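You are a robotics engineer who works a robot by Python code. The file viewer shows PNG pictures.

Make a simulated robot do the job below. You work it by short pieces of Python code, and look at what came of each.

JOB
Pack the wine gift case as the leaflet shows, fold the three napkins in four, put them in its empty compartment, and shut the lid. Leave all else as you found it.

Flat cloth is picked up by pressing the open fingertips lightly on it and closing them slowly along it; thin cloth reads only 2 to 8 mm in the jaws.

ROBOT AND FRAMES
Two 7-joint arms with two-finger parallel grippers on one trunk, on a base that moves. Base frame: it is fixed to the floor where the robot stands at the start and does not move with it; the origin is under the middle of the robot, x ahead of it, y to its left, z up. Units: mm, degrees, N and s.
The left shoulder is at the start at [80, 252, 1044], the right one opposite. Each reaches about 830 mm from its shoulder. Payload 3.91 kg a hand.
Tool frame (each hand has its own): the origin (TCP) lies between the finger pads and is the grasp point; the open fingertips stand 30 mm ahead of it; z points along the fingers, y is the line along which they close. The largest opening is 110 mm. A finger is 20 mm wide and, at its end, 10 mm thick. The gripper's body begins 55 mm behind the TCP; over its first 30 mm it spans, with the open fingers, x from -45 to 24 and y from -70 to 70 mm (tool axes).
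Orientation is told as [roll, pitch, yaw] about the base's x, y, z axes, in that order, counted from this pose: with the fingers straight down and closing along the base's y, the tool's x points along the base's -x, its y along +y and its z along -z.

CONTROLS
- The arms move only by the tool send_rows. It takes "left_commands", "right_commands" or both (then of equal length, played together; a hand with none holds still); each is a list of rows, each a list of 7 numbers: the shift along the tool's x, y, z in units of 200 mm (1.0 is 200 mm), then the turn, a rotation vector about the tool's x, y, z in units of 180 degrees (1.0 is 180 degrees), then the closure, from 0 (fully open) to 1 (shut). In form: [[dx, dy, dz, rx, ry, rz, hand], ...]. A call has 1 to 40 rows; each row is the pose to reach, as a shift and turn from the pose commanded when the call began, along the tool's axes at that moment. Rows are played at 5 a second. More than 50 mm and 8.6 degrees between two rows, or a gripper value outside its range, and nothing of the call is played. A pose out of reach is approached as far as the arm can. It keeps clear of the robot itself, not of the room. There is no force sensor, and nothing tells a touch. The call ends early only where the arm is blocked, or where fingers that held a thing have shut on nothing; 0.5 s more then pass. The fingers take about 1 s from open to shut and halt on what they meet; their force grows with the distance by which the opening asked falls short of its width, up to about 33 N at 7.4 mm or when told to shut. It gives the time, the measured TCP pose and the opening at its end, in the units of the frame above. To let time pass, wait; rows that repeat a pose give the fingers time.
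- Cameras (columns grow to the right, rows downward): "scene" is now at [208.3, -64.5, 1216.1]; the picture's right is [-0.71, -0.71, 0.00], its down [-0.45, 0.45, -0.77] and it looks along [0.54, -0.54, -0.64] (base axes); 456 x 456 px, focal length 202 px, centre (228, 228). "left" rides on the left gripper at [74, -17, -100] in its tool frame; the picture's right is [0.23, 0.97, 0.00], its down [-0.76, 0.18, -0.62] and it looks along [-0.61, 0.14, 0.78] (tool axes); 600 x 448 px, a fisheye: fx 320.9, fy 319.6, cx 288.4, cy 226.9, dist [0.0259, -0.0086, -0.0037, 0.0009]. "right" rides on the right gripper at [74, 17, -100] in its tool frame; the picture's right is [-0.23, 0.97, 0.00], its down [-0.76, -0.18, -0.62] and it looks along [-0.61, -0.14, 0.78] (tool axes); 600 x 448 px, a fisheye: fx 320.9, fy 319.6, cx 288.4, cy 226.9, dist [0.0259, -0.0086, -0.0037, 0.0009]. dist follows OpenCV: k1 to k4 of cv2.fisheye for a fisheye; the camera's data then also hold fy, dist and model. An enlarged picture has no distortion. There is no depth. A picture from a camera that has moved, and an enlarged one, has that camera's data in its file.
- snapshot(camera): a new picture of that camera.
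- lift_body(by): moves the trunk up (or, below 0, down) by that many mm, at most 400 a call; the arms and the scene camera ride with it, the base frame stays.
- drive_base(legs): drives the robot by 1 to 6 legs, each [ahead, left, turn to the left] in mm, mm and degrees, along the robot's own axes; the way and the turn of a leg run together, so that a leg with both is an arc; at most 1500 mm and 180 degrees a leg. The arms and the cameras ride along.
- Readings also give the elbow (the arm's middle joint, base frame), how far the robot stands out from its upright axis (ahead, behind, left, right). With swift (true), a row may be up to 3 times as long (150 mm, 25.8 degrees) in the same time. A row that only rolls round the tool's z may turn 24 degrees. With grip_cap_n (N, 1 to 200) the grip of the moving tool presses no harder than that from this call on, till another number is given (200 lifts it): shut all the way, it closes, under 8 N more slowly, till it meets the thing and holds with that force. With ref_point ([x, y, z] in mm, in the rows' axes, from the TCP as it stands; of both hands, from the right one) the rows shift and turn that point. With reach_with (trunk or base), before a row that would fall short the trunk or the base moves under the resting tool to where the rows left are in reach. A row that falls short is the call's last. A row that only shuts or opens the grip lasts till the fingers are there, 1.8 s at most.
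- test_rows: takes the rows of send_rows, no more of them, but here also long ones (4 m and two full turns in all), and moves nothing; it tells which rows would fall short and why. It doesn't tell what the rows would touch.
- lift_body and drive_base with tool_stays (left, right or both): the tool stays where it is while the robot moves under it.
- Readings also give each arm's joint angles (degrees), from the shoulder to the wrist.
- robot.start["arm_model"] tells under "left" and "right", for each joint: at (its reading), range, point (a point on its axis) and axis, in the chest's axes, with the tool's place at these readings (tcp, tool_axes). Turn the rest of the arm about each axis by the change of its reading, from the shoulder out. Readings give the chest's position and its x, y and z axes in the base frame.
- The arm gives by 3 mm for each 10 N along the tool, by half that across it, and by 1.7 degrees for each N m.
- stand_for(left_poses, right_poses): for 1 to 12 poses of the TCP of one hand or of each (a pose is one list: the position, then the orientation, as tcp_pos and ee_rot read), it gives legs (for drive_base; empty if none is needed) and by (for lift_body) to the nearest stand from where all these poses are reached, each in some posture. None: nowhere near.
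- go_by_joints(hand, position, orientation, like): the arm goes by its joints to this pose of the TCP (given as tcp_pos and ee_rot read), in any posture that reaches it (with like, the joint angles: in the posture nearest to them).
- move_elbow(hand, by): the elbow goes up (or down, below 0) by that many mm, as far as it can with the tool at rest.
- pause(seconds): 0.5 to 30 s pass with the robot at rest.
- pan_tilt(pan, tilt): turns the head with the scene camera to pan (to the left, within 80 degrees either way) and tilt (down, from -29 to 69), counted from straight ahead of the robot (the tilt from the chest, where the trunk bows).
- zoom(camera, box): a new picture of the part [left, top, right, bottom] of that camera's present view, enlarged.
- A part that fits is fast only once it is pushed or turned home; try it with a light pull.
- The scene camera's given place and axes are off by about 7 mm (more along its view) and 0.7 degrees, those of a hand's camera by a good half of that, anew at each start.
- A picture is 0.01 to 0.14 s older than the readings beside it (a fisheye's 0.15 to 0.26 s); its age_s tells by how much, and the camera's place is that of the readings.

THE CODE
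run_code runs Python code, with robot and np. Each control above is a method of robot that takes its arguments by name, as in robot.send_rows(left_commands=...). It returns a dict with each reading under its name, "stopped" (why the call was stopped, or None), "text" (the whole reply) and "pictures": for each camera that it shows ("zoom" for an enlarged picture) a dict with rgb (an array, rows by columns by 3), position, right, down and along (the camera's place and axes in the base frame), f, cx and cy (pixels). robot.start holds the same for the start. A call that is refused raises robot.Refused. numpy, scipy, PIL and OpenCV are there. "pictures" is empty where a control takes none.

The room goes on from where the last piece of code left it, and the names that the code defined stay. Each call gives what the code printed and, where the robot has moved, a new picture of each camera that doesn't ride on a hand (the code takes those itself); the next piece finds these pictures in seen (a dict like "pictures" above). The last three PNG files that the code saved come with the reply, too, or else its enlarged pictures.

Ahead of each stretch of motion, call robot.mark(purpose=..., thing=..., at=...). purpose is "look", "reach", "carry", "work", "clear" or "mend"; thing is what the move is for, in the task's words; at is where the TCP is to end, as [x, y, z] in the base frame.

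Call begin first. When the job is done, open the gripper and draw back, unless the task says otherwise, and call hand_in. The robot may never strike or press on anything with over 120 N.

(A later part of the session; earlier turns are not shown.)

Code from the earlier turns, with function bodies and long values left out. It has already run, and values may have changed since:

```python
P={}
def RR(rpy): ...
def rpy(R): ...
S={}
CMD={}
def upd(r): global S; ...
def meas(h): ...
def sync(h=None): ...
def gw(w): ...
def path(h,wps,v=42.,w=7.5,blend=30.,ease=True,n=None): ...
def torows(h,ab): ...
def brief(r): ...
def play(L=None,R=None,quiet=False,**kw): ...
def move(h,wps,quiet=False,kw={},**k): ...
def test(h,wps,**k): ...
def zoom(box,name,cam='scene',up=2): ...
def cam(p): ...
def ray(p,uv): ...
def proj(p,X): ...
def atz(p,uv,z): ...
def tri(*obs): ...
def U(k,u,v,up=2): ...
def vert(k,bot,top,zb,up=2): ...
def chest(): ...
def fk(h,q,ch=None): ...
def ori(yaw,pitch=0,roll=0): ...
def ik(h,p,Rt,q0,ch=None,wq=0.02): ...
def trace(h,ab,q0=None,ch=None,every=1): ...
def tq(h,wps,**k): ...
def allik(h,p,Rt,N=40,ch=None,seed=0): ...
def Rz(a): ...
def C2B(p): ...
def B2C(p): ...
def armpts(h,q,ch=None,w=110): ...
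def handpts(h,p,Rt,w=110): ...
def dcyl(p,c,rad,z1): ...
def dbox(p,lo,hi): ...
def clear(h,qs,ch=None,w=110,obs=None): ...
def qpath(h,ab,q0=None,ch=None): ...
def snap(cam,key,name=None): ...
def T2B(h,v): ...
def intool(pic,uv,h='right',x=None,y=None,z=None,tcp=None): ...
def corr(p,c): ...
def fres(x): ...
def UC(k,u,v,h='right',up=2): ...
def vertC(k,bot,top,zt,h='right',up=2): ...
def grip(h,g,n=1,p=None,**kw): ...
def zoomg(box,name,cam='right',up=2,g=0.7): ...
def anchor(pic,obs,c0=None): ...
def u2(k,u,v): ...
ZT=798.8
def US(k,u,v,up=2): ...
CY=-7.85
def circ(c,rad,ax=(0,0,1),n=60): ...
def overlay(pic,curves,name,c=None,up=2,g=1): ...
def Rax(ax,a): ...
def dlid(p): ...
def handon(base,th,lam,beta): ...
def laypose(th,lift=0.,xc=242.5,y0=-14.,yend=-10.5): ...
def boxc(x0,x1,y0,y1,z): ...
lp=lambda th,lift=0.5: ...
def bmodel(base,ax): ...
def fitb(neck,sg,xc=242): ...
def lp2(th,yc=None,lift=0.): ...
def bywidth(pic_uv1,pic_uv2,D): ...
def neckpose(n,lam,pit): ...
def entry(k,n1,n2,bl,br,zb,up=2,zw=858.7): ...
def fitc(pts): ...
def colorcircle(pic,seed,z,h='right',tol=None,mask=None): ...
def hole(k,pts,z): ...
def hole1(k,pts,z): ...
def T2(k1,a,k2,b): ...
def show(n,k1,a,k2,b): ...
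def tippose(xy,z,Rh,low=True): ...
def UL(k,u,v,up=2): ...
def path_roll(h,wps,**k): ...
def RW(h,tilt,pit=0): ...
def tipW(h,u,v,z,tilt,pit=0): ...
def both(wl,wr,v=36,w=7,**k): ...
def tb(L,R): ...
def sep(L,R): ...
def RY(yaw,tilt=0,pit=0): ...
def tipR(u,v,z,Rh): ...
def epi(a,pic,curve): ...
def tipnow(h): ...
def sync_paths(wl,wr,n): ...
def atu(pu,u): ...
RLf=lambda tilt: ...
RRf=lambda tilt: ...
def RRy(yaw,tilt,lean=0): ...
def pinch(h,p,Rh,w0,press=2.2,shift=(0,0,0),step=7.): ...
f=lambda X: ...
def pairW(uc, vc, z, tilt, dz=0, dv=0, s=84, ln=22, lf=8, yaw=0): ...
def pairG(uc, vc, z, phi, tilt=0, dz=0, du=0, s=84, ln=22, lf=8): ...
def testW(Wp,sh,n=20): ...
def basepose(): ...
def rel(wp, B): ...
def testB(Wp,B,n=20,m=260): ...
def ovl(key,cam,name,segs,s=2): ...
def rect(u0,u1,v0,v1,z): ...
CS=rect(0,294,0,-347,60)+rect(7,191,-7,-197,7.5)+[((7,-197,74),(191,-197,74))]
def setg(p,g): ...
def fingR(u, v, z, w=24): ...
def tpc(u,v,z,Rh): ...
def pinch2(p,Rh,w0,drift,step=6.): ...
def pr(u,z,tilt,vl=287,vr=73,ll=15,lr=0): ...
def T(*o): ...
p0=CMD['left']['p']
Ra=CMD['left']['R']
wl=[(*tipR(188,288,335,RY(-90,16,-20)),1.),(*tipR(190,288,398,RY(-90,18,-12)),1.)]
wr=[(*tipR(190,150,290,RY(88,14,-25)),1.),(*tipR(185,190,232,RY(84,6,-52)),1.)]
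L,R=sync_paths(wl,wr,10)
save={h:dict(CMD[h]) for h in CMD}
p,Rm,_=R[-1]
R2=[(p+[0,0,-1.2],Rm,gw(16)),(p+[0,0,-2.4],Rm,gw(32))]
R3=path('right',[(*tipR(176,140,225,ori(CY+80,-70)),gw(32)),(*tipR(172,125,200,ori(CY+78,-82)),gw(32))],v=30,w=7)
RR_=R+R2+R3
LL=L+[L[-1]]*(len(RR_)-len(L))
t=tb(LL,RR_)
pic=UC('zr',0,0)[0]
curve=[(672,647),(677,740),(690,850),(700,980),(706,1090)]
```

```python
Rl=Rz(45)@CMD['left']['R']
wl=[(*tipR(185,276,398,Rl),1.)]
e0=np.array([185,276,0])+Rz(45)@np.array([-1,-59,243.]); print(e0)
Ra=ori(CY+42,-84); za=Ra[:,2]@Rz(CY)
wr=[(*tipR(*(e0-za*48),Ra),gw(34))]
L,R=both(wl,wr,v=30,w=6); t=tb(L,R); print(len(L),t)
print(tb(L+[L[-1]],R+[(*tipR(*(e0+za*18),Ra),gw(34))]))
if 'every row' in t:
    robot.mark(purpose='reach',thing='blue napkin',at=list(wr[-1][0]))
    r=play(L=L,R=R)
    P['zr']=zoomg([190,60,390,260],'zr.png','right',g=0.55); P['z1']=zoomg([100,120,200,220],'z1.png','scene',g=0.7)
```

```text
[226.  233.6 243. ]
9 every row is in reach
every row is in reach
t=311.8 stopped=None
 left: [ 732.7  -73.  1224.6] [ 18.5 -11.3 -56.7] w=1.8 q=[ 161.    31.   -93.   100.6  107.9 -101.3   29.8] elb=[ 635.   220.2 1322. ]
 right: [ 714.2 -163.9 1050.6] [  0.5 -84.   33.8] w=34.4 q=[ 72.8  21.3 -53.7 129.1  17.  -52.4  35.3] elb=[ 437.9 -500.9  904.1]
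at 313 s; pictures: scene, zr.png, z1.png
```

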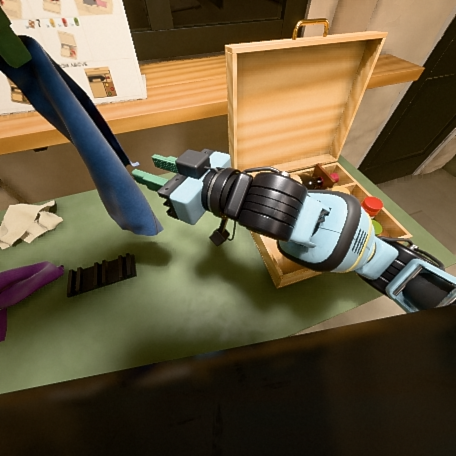

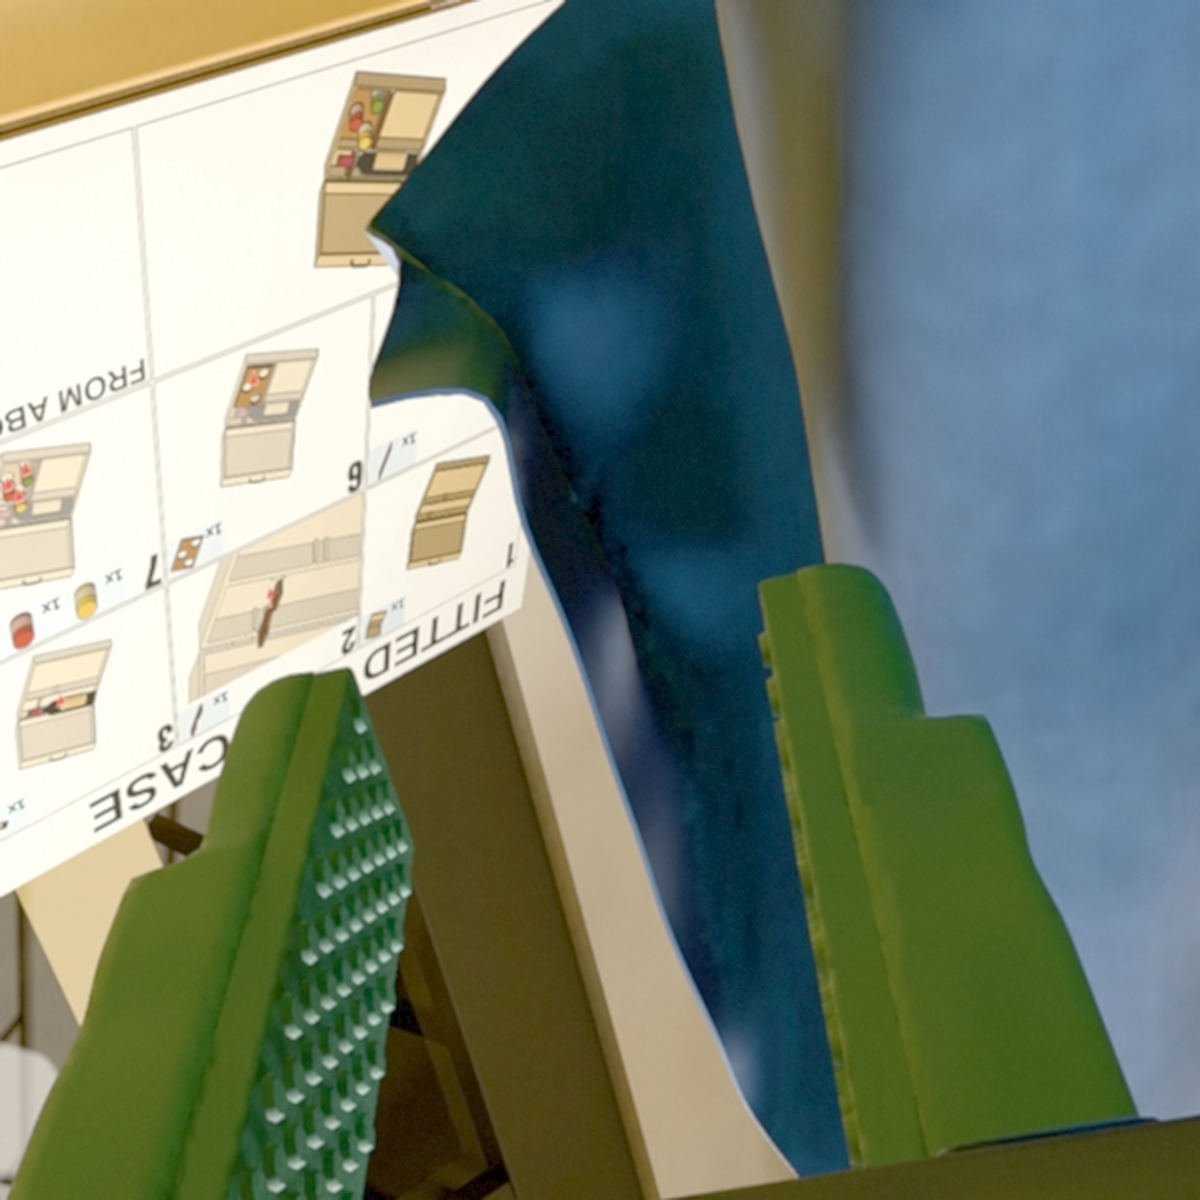

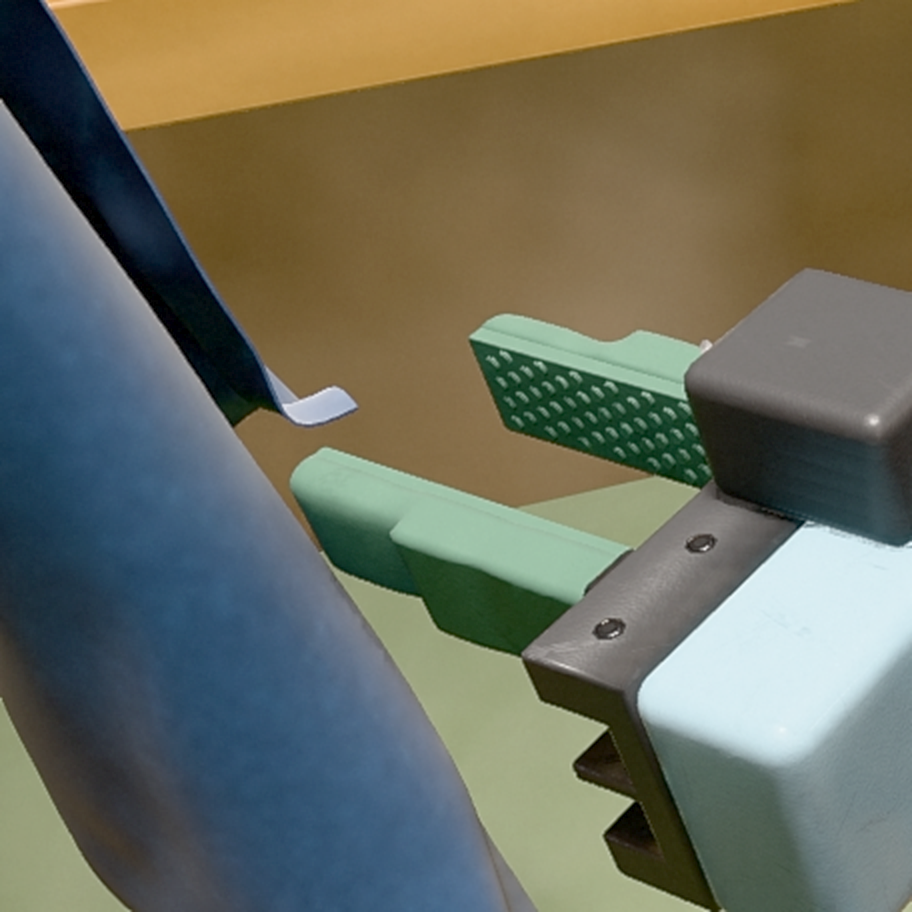

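```python
robot.mark(purpose='reach',thing='blue napkin',at=list(CMD['right']['p']))
r=robot.move_elbow(hand='right',by=130); upd(r); brief(r)
print('corner',T(US('z1',356,408),UC('zr',372,403)))
pic=UC('zr',0,0)[0]; curve=[(372,403),(440,392),(490,400),(510,450),(525,520),(570,630),(620,790),(680,960),(740,1100)]
for uv in [(310,425),(280,410),(262,368),(232,320),(195,262),(160,200)]:
    X,e,q=epi(US('z1',*uv),pic,curve); print(B2C(X).round(1),round(e,1),q.round(),'tool',(P['zr']['tcp'][1].T@(X-P['zr']['tcp'][0])).round(1))
print('finger check',T(US('z1',508,428),UC('zr',350,670)), B2C(T2B('right',[10,-17.2,30])).round(1))
snap('scene','s0'); ovl('s0','scene','a.png',CS)
```

```text
t=314.6 stopped=None
 left: [ 732.7  -73.2 1224.5] [ 18.5 -11.3 -56.9] w=1.8 q=[ 160.9   31.   -93.1  100.7  107.8 -101.2   29.7] elb=[ 635.   220.2 1322. ]
 right: [ 714.4 -163.7 1049.8] [ -1.5 -84.   35.6] w=34.4 q=[ 99.7  31.4 -81.3 129.    3.8 -47.2  71.8] elb=[ 470.8 -563.1 1028.9]
corner (array([236.1, 216.4, 226.8]), array([0.9, 0.9]))
[233.  224.7 227.8] 0.0 [446. 393.] tool [ 15.9 -11.5  78.8]
[236.9 229.6 229.7] 0.0 [465. 396.] tool [ 13.3 -10.5  84.7]
[226.6 227.2 246.3] 0.0 [540. 557.] tool [-2.2 -5.5 73.9]
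[265.  236.5 233.3] 0.1 [383. 401.] tool [  7.  -24.3 109.7]
[226.6 229.9 269.5] 0.0 [603. 737.] tool [-25.5  -3.4  73.2]
[225.4 230.5 282.4] 0.0 [635. 832.] tool [-38.2  -2.2  71.4]
finger check (array([202.5, 186.4, 239.4]), array([1., 1.])) [201.5 188.5 238. ]
at 315 s; pictures: scene, a.png
```

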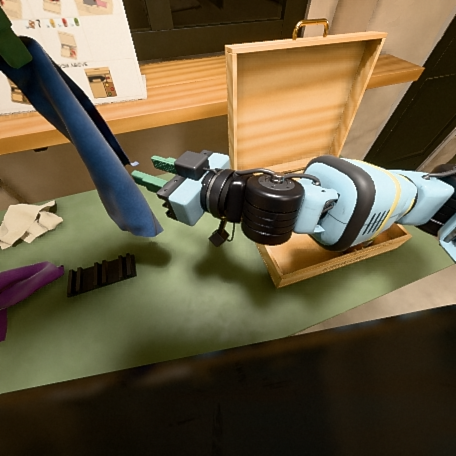

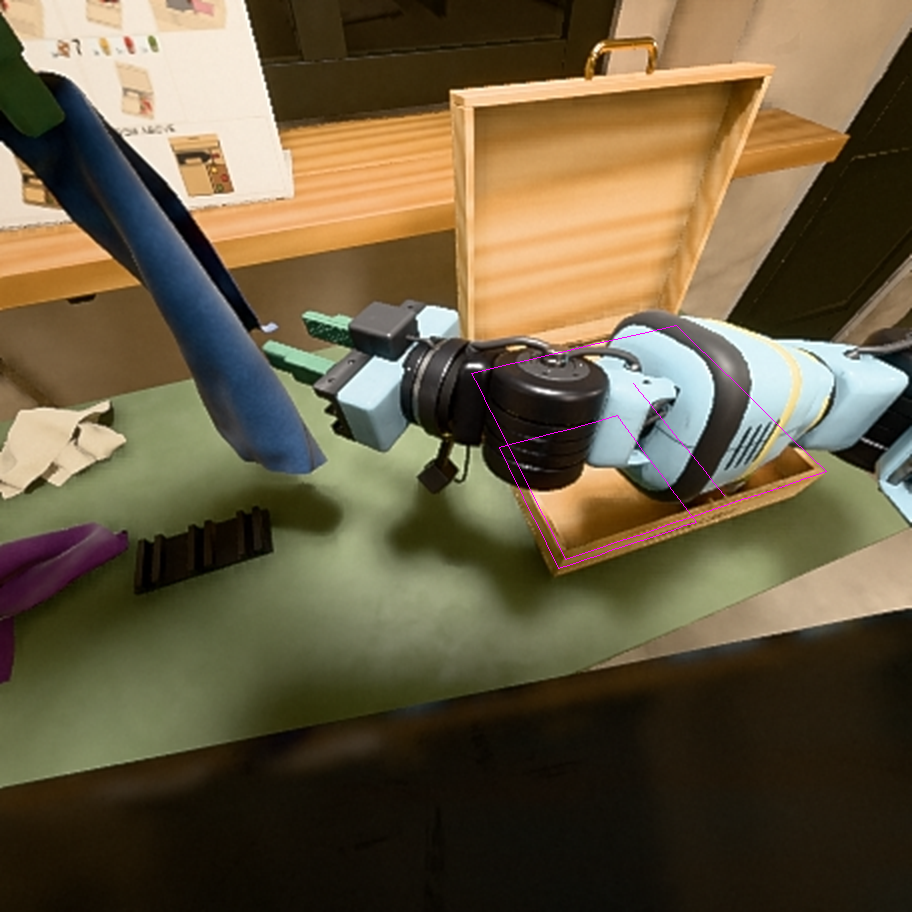

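```python
p0,Ra=P['zr']['tcp'][:2]; Ra=CMD['right']['R']; p0=CMD['right']['p']
wps=[(p0+Ra@np.array([-1,-9,35]),Ra,gw(34)),(p0+Ra@np.array([-1,-11,61]),Ra,gw(32))]
robot.mark(purpose='reach',thing='blue napkin',at=list(wps[-1][0]))
r=move('right',wps,v=24,blend=10)
P['zr']=zoomg([200,80,360,240],'zr.png','right',g=0.55,up=1); P['z1']=zoomg([100,120,180,200],'z1.png','scene',g=0.6)
```

```text
t=315.9 stopped=None
 left: [ 732.7  -73.1 1224.7] [ 18.5 -11.3 -56.9] w=1.8 q=[ 161.    31.   -93.   100.6  107.9 -101.3   29.7] elb=[ 635.   220.2 1322. ]
 right: [ 770.8 -138.6 1044.7] [ -2.3 -84.   36.5] w=31.5 q=[101.5  23.9 -82.1 115.9   4.4 -41.7  71.4] elb=[ 501.1 -529.  1032.2]
at 317 s; pictures: scene, zr.png, z1.png
```

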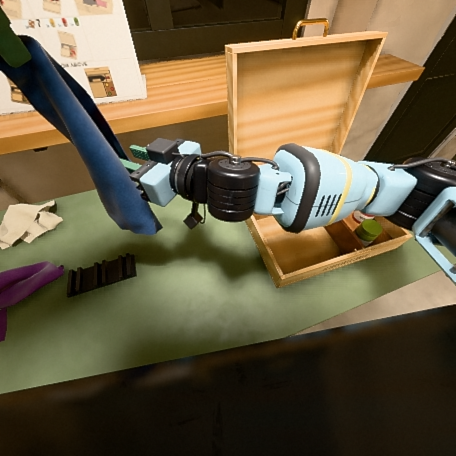

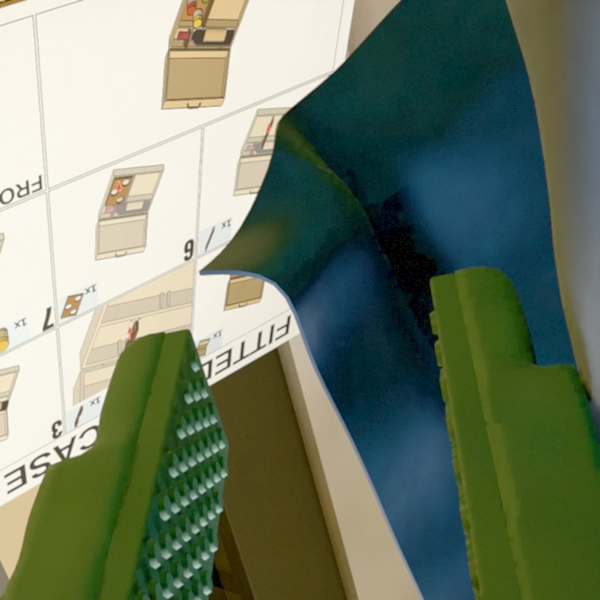

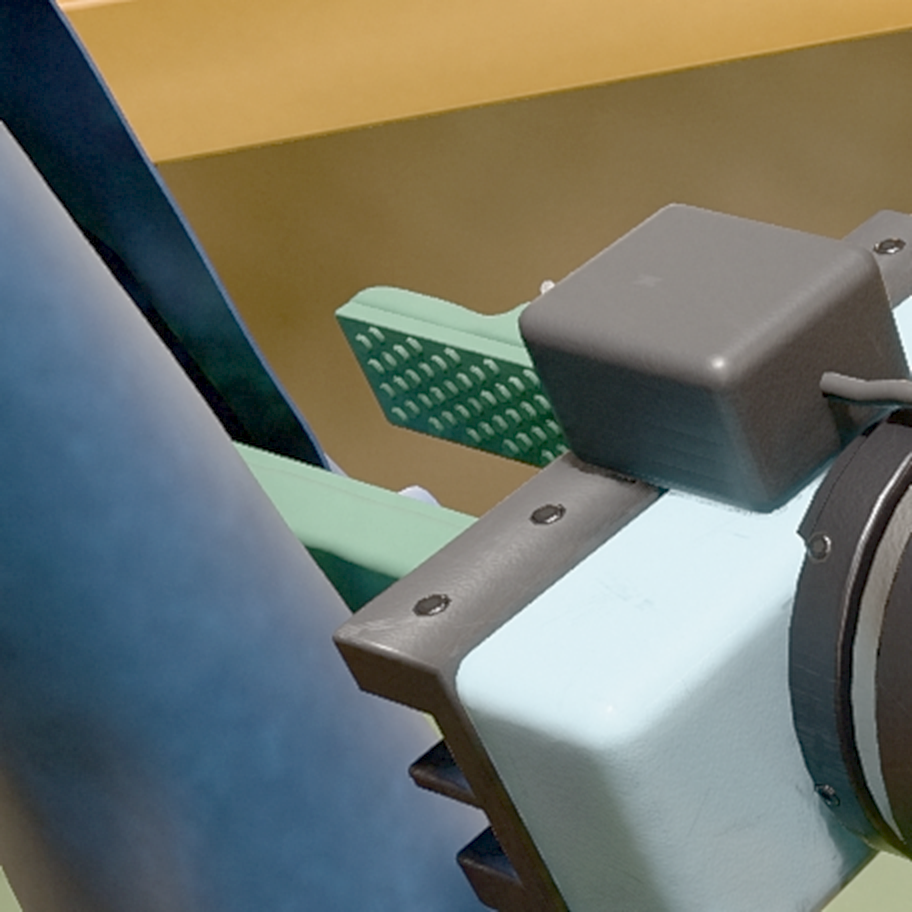

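```python
p0=CMD['right']['p']; Ra=CMD['right']['R']
robot.mark(purpose='work',thing='blue napkin',at=list(p0))
r=play(R=[(p0+Ra[:,0]*1.15*(i+1),Ra,gw(w)) for i,w in enumerate([20,10,0,0])],quiet=True); print(S['right_grip_width'])
P['zr0']=zoomg([200,80,360,240],'zr0.png','right',g=0.55,up=1)
wl=[(*tipR(170,290,345,RY(-70,14,-10)),1.),(*tipR(125,280,295,RY(-90,10,-4)),1.),(*tipR(72,277,262,RY(-90,8,0)),1.)]
wr=[(*tipR(200,165,255,ori(CY+62,-58)),1.),(*tipR(135,100,268,RY(84,8,-22)),1.),(*tipR(72,80,262,RY(90,8,4)),1.)]
L,R=sync_paths(wl,wr,16); t=tb(L,R); print(sep(L,R),t)
if 'every row' in t and S['right_grip_width']>1:
    robot.mark(purpose='work',thing='blue napkin',at=list(wr[-1][0]))
    r=play(L=L,R=R)
    snap('left','l0'); snap('right','r0'); ovl('l0','left','a.png',[]); ovl('r0','right','b.png',[])
```

```text
1.7
[170. 164. 160. 158. 157. 159. 163. 170. 176. 182. 184. 187. 190. 193. 196. 197.] every row is in reach
t=323.0 stopped=None
 left: [ 627.3  -55.7 1090.4] [  7.9   0.  -98. ] w=1.8 q=[146.9  38.2 -87.8 128.2 112.2 -92.7   8.9] elb=[ 667.2  249.1 1256. ]
 right: [ 601.4 -248.4 1090.7] [-8.   4.1 81.7] w=1.7 q=[ 169.5   19.4 -114.1  116.3  -55.5   71.2  162.9] elb=[ 418.1 -481.  1364. ]
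at 323 s; pictures: scene, zr0.png, a.png, b.png
```

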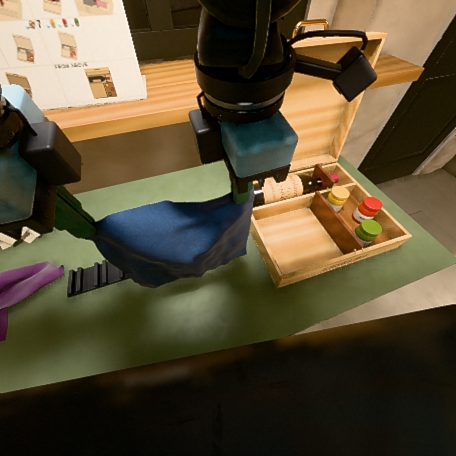

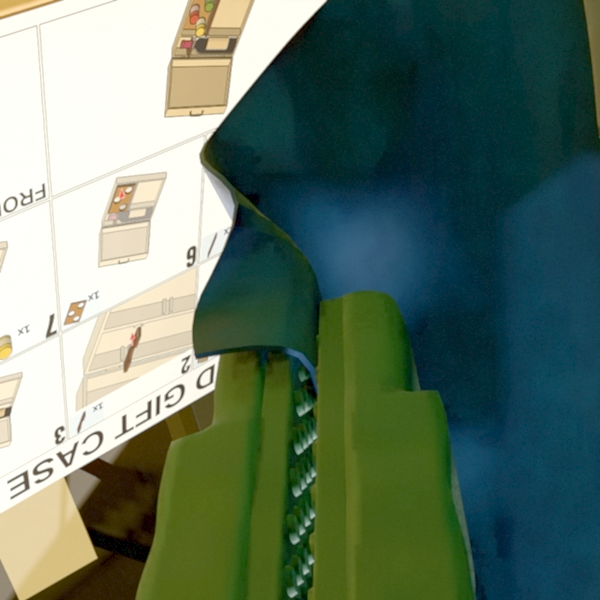

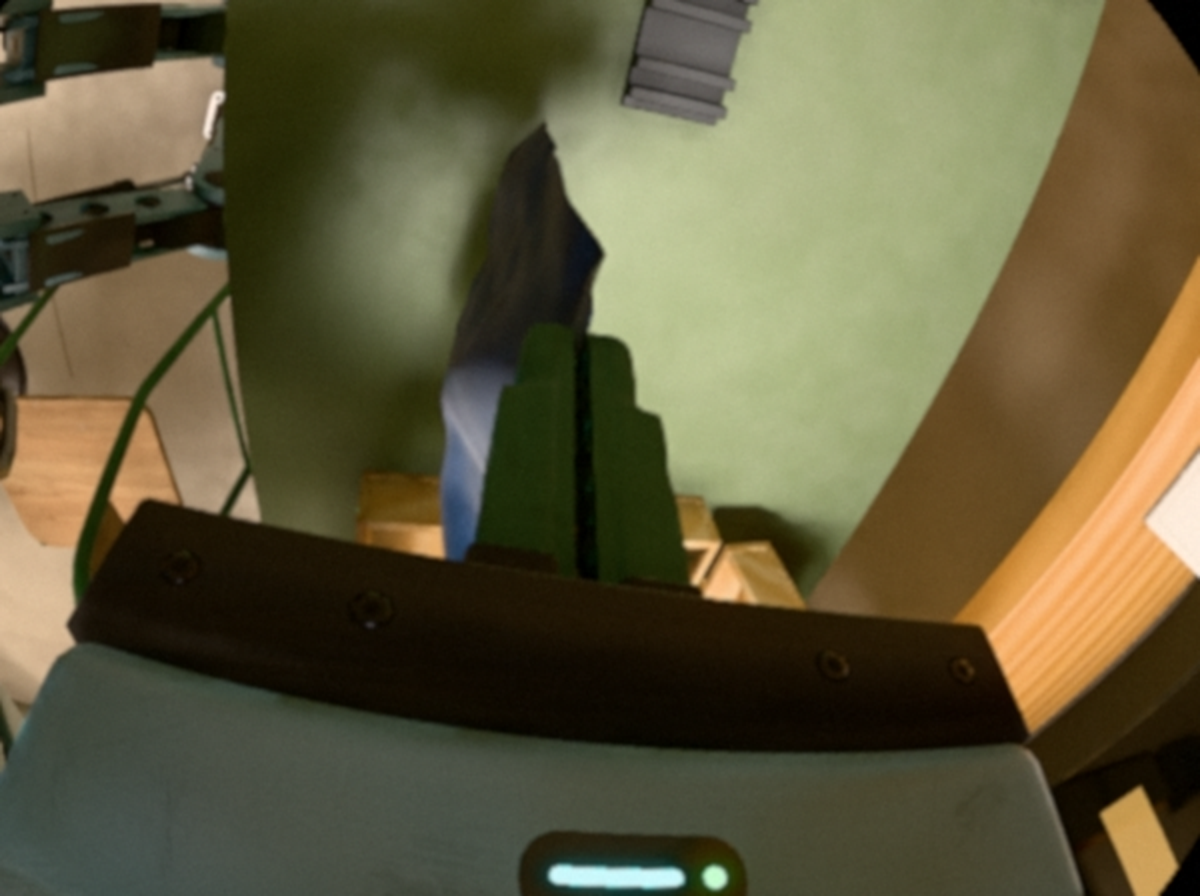

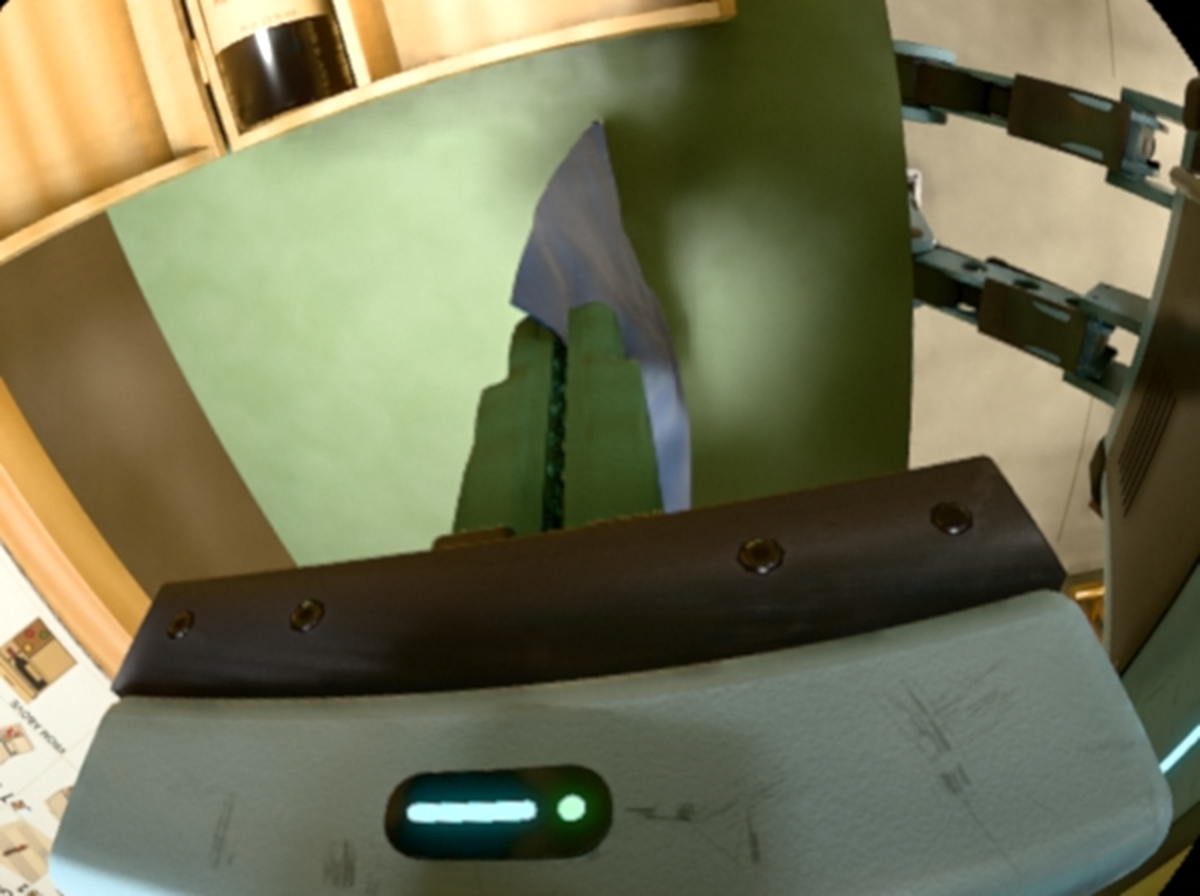

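```python
def pr(u,z,tilt,vl=281,vr=75,ll=0,lr=5,dul=0): return (*tipR(u+dul,vl,z,RY(-90,tilt,-ll)),1.),(*tipR(u,vr,z,RY(90,tilt,lr)),1.)
Wf=[pr(108,238,10),pr(160,203,14),pr(217,152,19,lr=8),pr(287,97,24,lr=14)]
Wb=[pr(255,98,25,lr=12),pr(205,72,25,lr=10),pr(168,34,25,lr=8),pr(160,14,25,lr=8)]
L,R=sync_paths([a for a,b in Wf+Wb],[b for a,b in Wf+Wb],24); print(tb(L,R))
L,R=sync_paths([a for a,b in Wf],[b for a,b in Wf],13); t=tb(L,R); print(sep(L,R),t); qs=qpath('right',R); clear('right',qs,w=5); print(qs[-1].round())
```

```text
every row is in reach
[199. 202. 205. 207. 207. 206. 206. 206. 206. 206. 206. 206. 206.] every row is in reach
{'lid': (69, 'finger', 12), 'case': (77, 'finger', 12), 'table': (90, 'finger', 12)}
[ 145.   -2. -134.   85.  -84.   57.  166.]
at 325 s; pictures: scene
```

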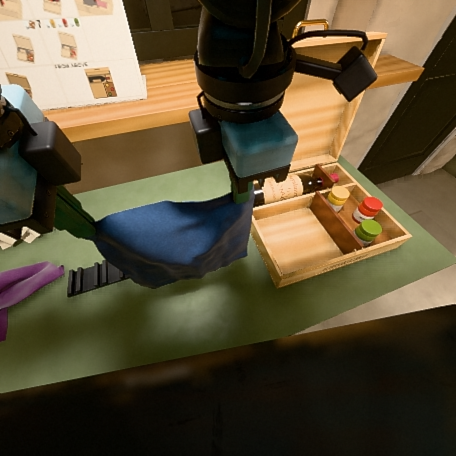

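```python
robot.mark(purpose='work',thing='blue napkin',at=list(R[-1][0]))
r=play(L=L,R=R)
P['z0']=zoom([80,130,280,330],'z0.png'); snap('left','l0'); snap('right','r0'); ovl('l0','left','a.png',[]); ovl('r0','right','b.png',[])
```

```text
t=327.6 stopped=None
 left: [833.7 -79.6 923.2] [ 23.8  -0.1 -98. ] w=1.8 q=[ 126.6   36.2 -104.5  106.2   69.9  -74.7   -7.3] elb=[ 702.1  230.  1153.9]
 right: [ 806.1 -275.8  922.1] [-24.8  13.   76.2] w=1.7 q=[ 141.4    1.2 -127.3   84.5  -90.5   63.2  166.8] elb=[ 544.9 -411.8 1234. ]
at 328 s; pictures: scene, z0.png, a.png, b.png
```

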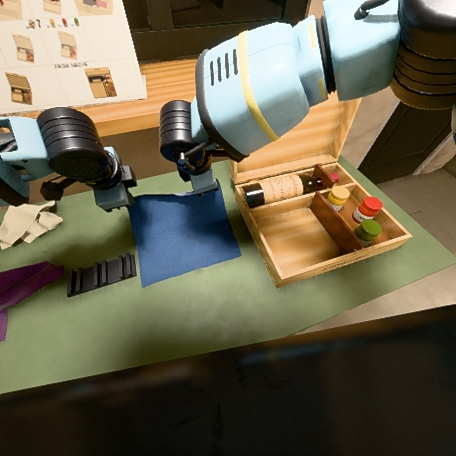

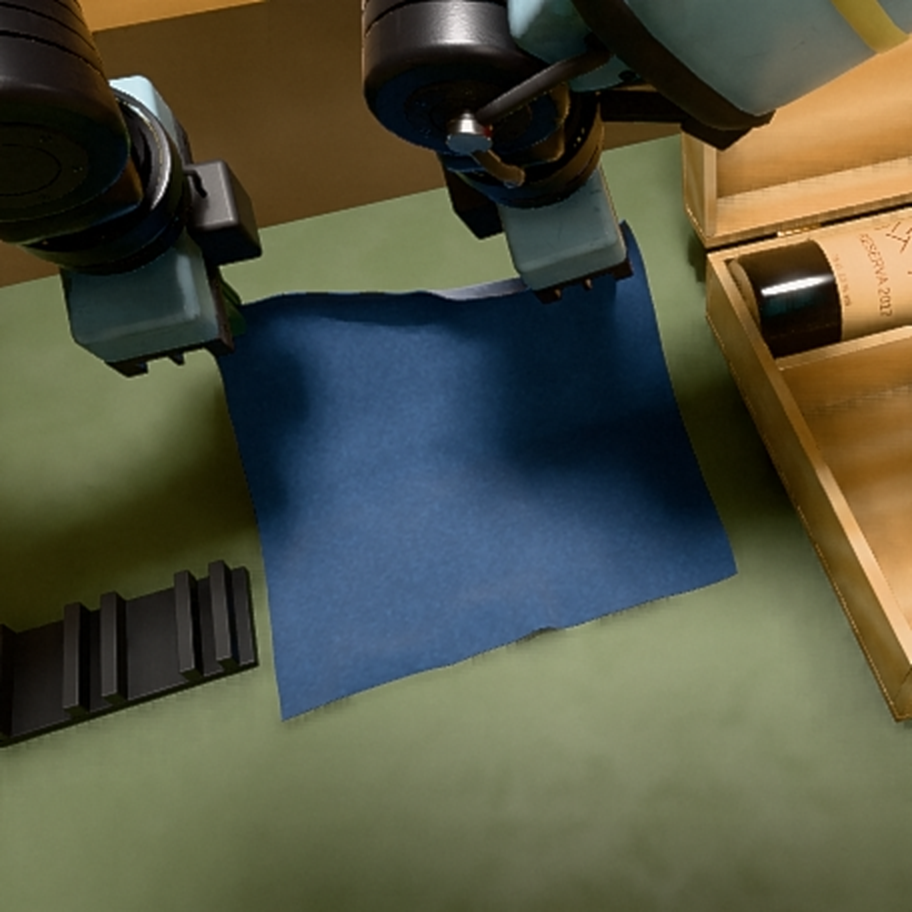

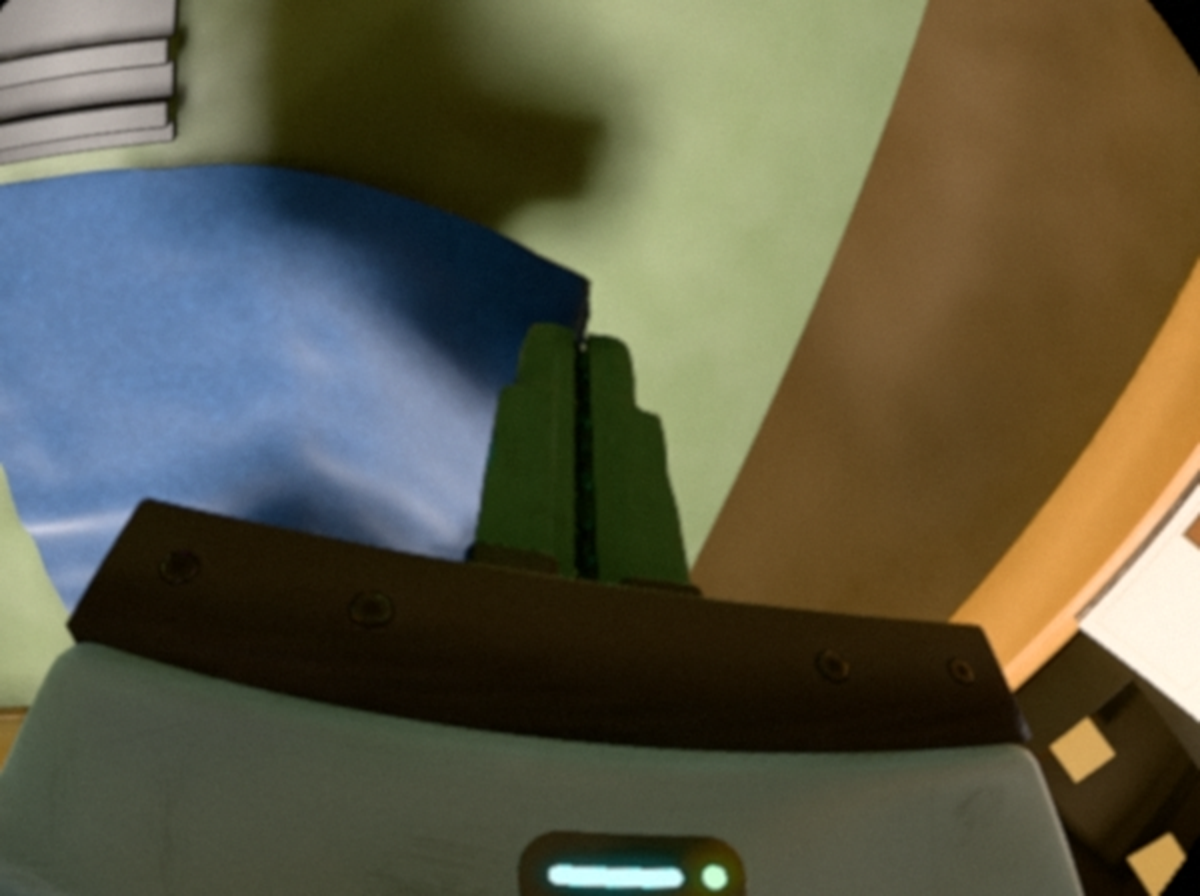

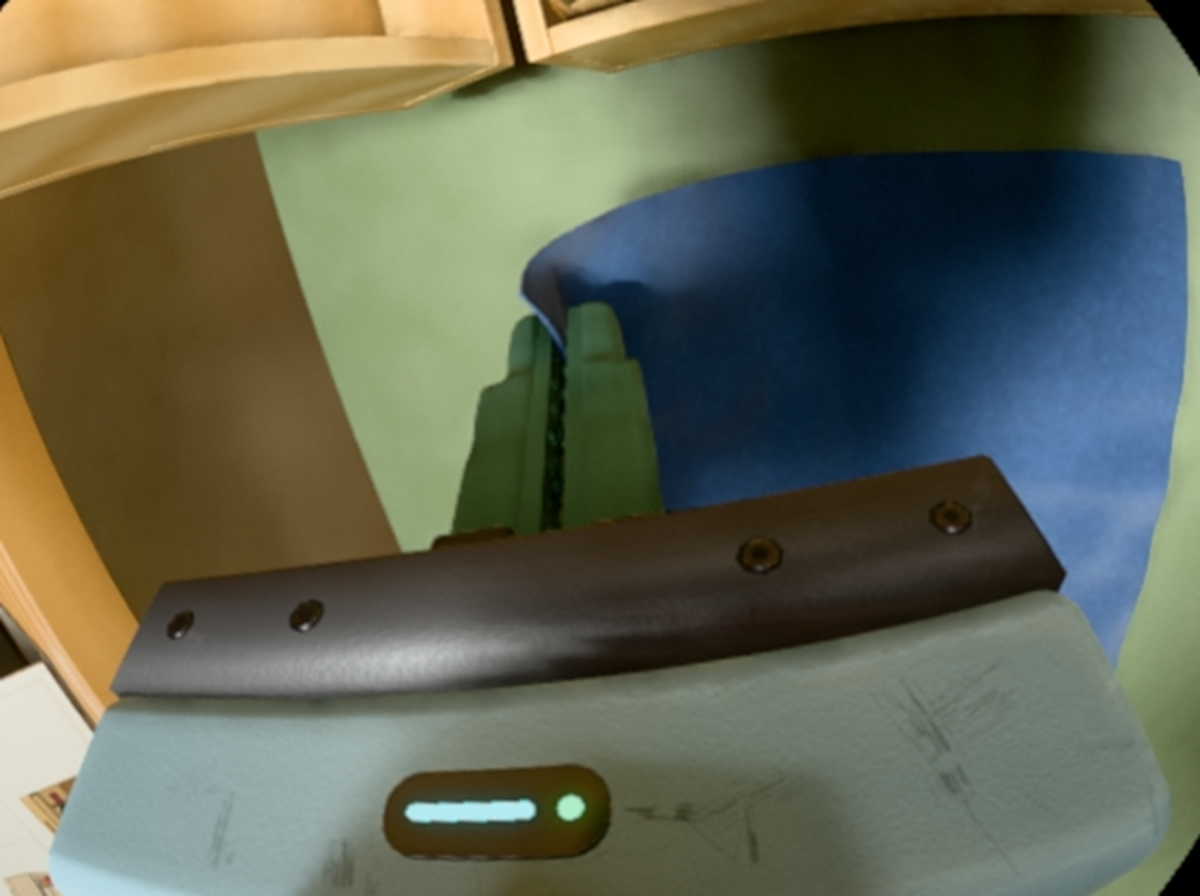

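```python
nl=B2C(atz(*US('z0',282,719),ZT+1)); nr=B2C(atz(*US('z0',735,573),ZT+1)); nm_=B2C(atz(*US('z0',500,647),ZT+1)); print(nl.round(1),nm_.round(1),nr.round(1),B2C(atz(*UC('r0',1181,161),ZT+1)).round(1), 'rack',B2C(atz(*US('z0',258,665),ZT+0)).round(1))
u0=(nl[0]+nr[0])/2; dul=(nl[0]-nr[0])*0.8
Wb=[pr(u0+135,104,25,lr=12),pr(u0+78,80,25,lr=10,dul=dul*.6),pr(u0+36,36,25,lr=8,dul=dul)]
Wb=[pr(w[0],w[1],25,vl=280,vr=72,lr=w[2],dul=w[3]) for w in [(u0+135,104,12,0),(u0+78,80,10,dul*.6),(u0+36-dul/2,36,8,dul)]]
L,R=sync_paths([a for a,b in Wb],[b for a,b in Wb],10); t=tb(L,R); print(sep(L,R),t)
if 'every row' in t:
    robot.mark(purpose='work',thing='blue napkin',at=list(R[-1][0]))
    r=play(L=L,R=R); print(tipnow('left'),tipnow('right'))
    P['z0']=zoom([100,180,280,360],'z0.png'); P['zl']=zoomg([160,50,420,310],'zl.png','left',g=0.7); P['zr']=zoomg([150,50,410,310],'zr.png','right',g=0.7)
```

```text
[100.9 298.    1. ] [104.3 183.8   1. ] [106.2  48.7   1. ] [108.3  46.9   1. ] rack [135.2 308.    0. ]
[206. 207. 208. 208. 208. 208. 208. 208. 208. 208.] every row is in reach
t=330.3 stopped=None
 left: [684.1 -60.1 861.9] [ 24.9   0.  -98. ] w=1.8 q=[ 121.1   36.2 -111.3  133.8   53.9  -82.8   22. ] elb=[ 704.1  230.1 1123. ]
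 right: [ 660.8 -262.8  861.6] [-25.    7.3  78.7] w=1.7 q=[  94.9   22.3  -83.   119.3 -135.9  103.8  172.4] elb=[ 494.2 -518.1  996.8]
[137.4 280.   36. ] [141.6  72.   36. ]
at 330 s; pictures: scene, z0.png, zl.png, zr.png
```

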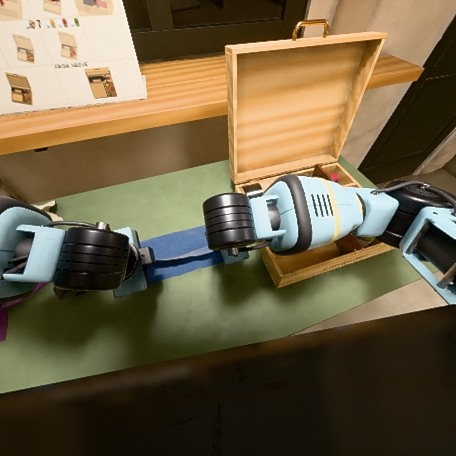

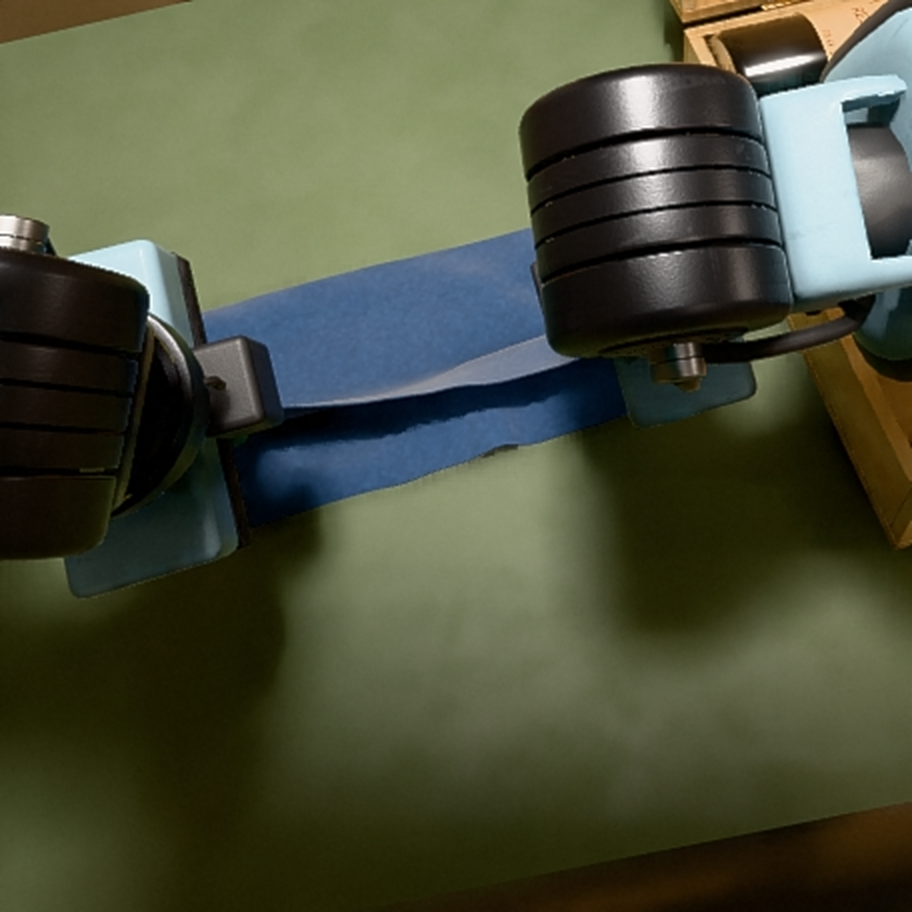

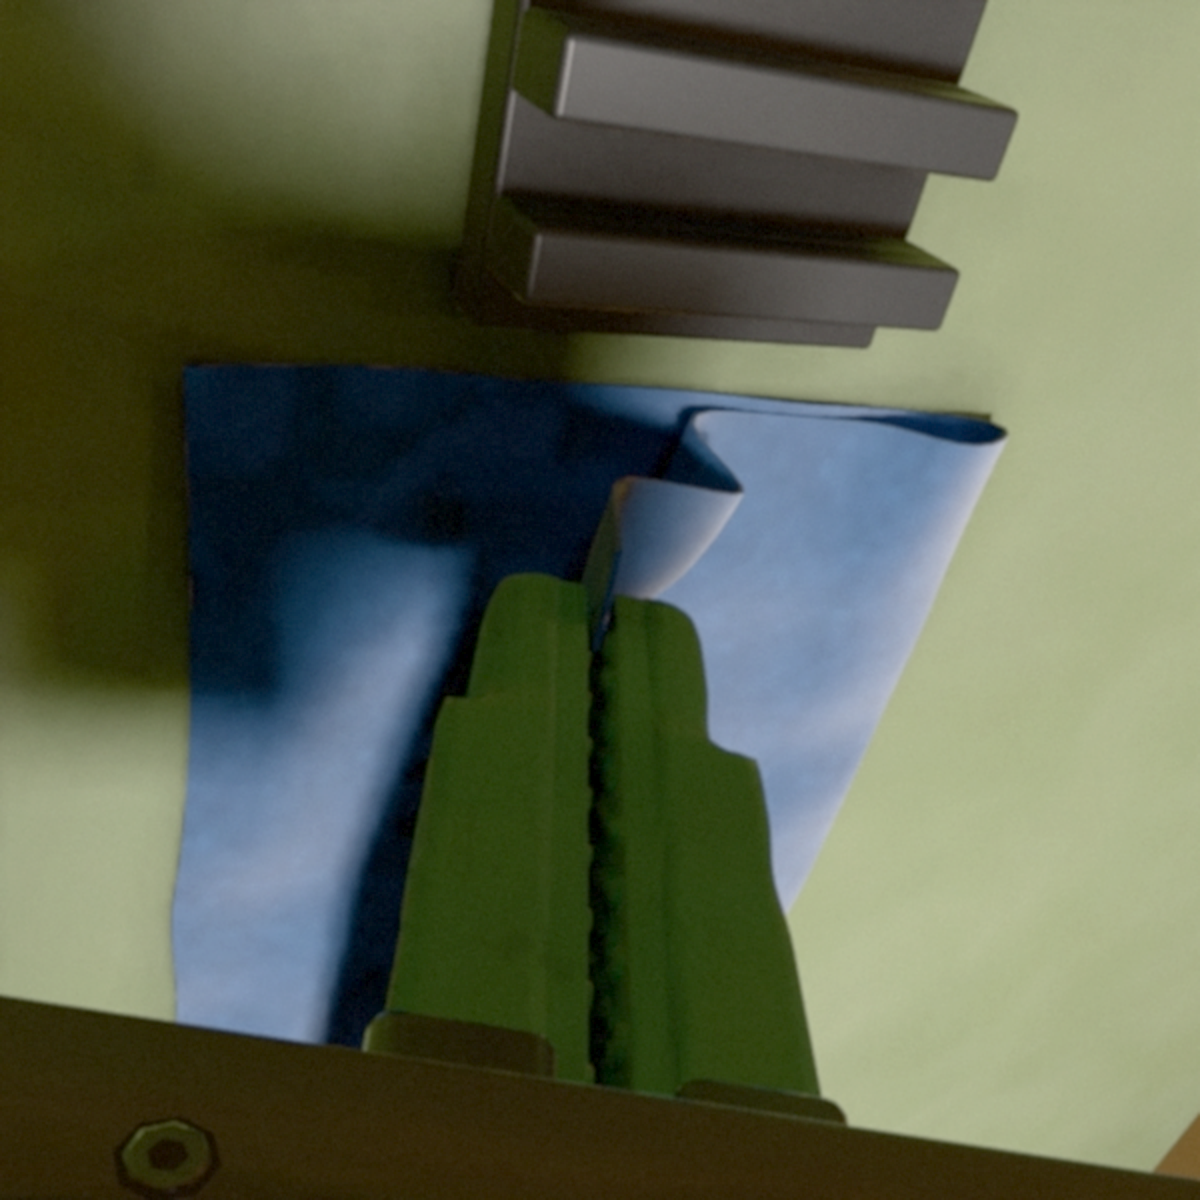

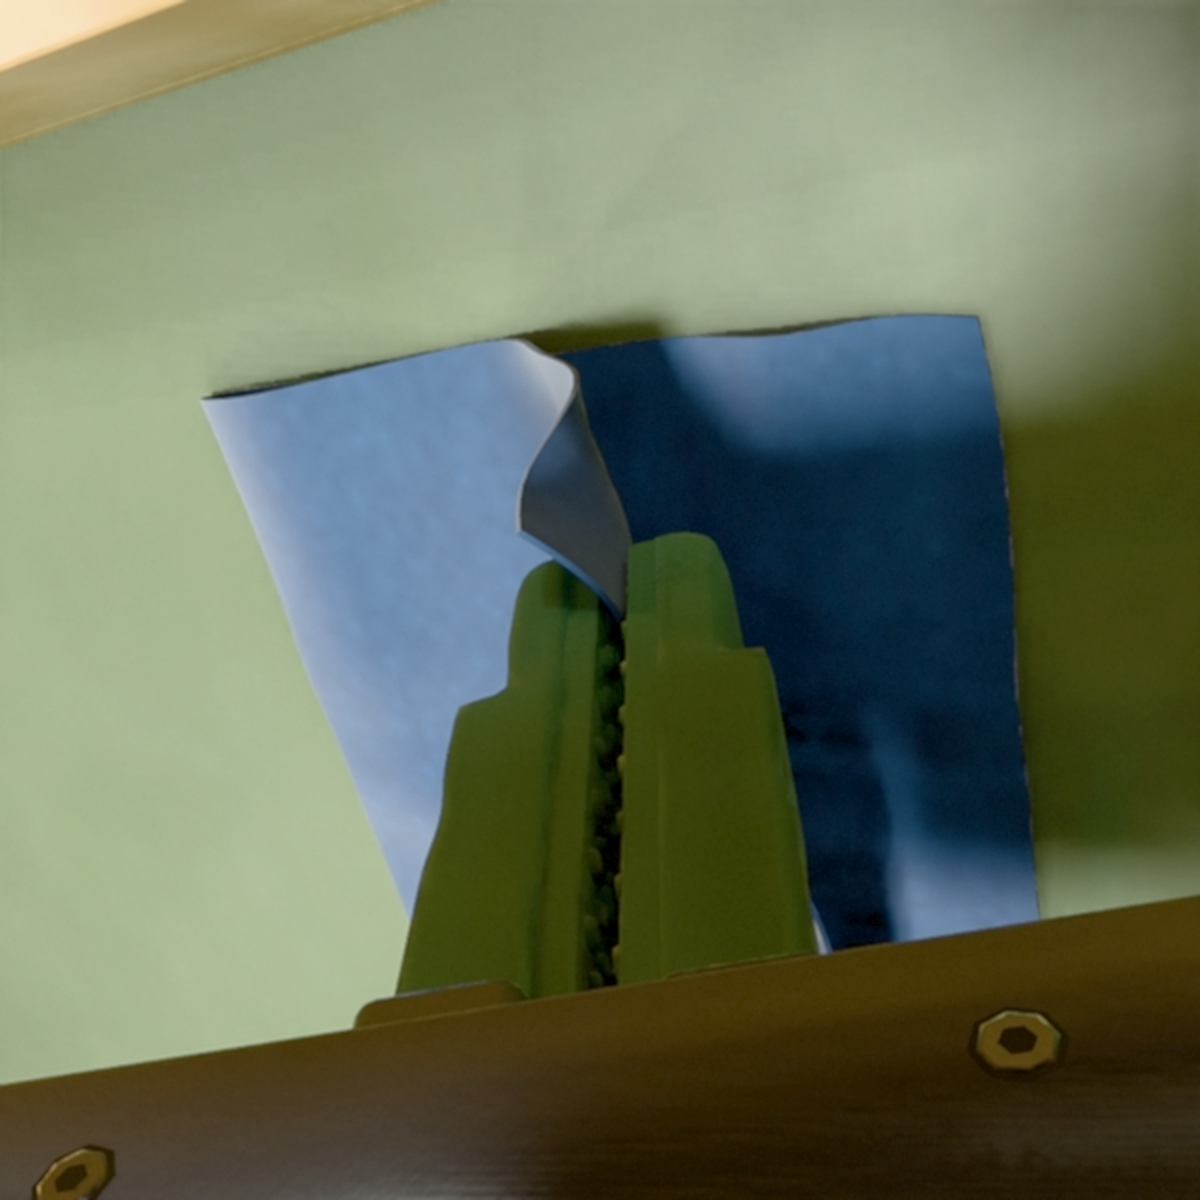

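```python
f=lambda o,z:B2C(atz(*o,ZT+z)).round(1)
print('nearL',f(UL('zl',185,367),1),'near',f(UL('zl',175,1000),1),'foldL',f(UL('zl',1005,432),7),'fold',f(UL('zl',790,910),7))
print('nearR',f(UC('zr',978,317),1),'near',f(UC('zr',1039,915),1),'foldR',f(UC('zr',203,400),7),'fold',f(UC('zr',408,915),7))
print('scene fold',f(US('z0',210,312),10),f(US('z0',380,264),10),f(US('z0',525,230),10),'near',f(US('z0',400,485),1))
for tl in (25,15,8):
    for yw in (90,98):
        ab=[(*tipR(128,72,13,RY(yw,tl,8)),1.)]
        q=qpath('right',path('right',ab))[-1]; print(tl,yw,q.round(),fk('right',q)[2][3].round())
```

```text
nearL [ 98.8 299.8   1. ] near [ 99.6 193.6   1. ] foldL [221.  299.6   7. ] fold [219.6 197.6   7. ]
nearR [106.8  49.8   1. ] near [105.1 137.2   1. ] foldR [228.9  44.5   7. ] fold [227. 146.   7.]
scene fold [223.9 286.6  10. ] [226.2 197.2  10. ] [223.6 117.5  10. ] near [102.9 210.8   1. ]
25 90 [  90.   23.  -83.  121. -141.  105.  172.] [ 481. -517.  972.]
25 98 [  94.   23.  -87.  121. -140.  102.  168.] [ 488. -522.  991.]
15 90 [  93.   22.  -81.  115. -128.  104.  169.] [ 492. -513.  987.]
15 98 [  94.   22.  -83.  115. -128.  102.  162.] [ 494. -516.  994.]
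8 90 [  93.   20.  -79.  109. -121.  105.  165.] [ 498. -507.  989.]
8 98 [  95.   21.  -81.  110. -121.  104.  158.] [ 499. -510.  995.]
at 330 s; pictures: none, as the robot has not moved
```

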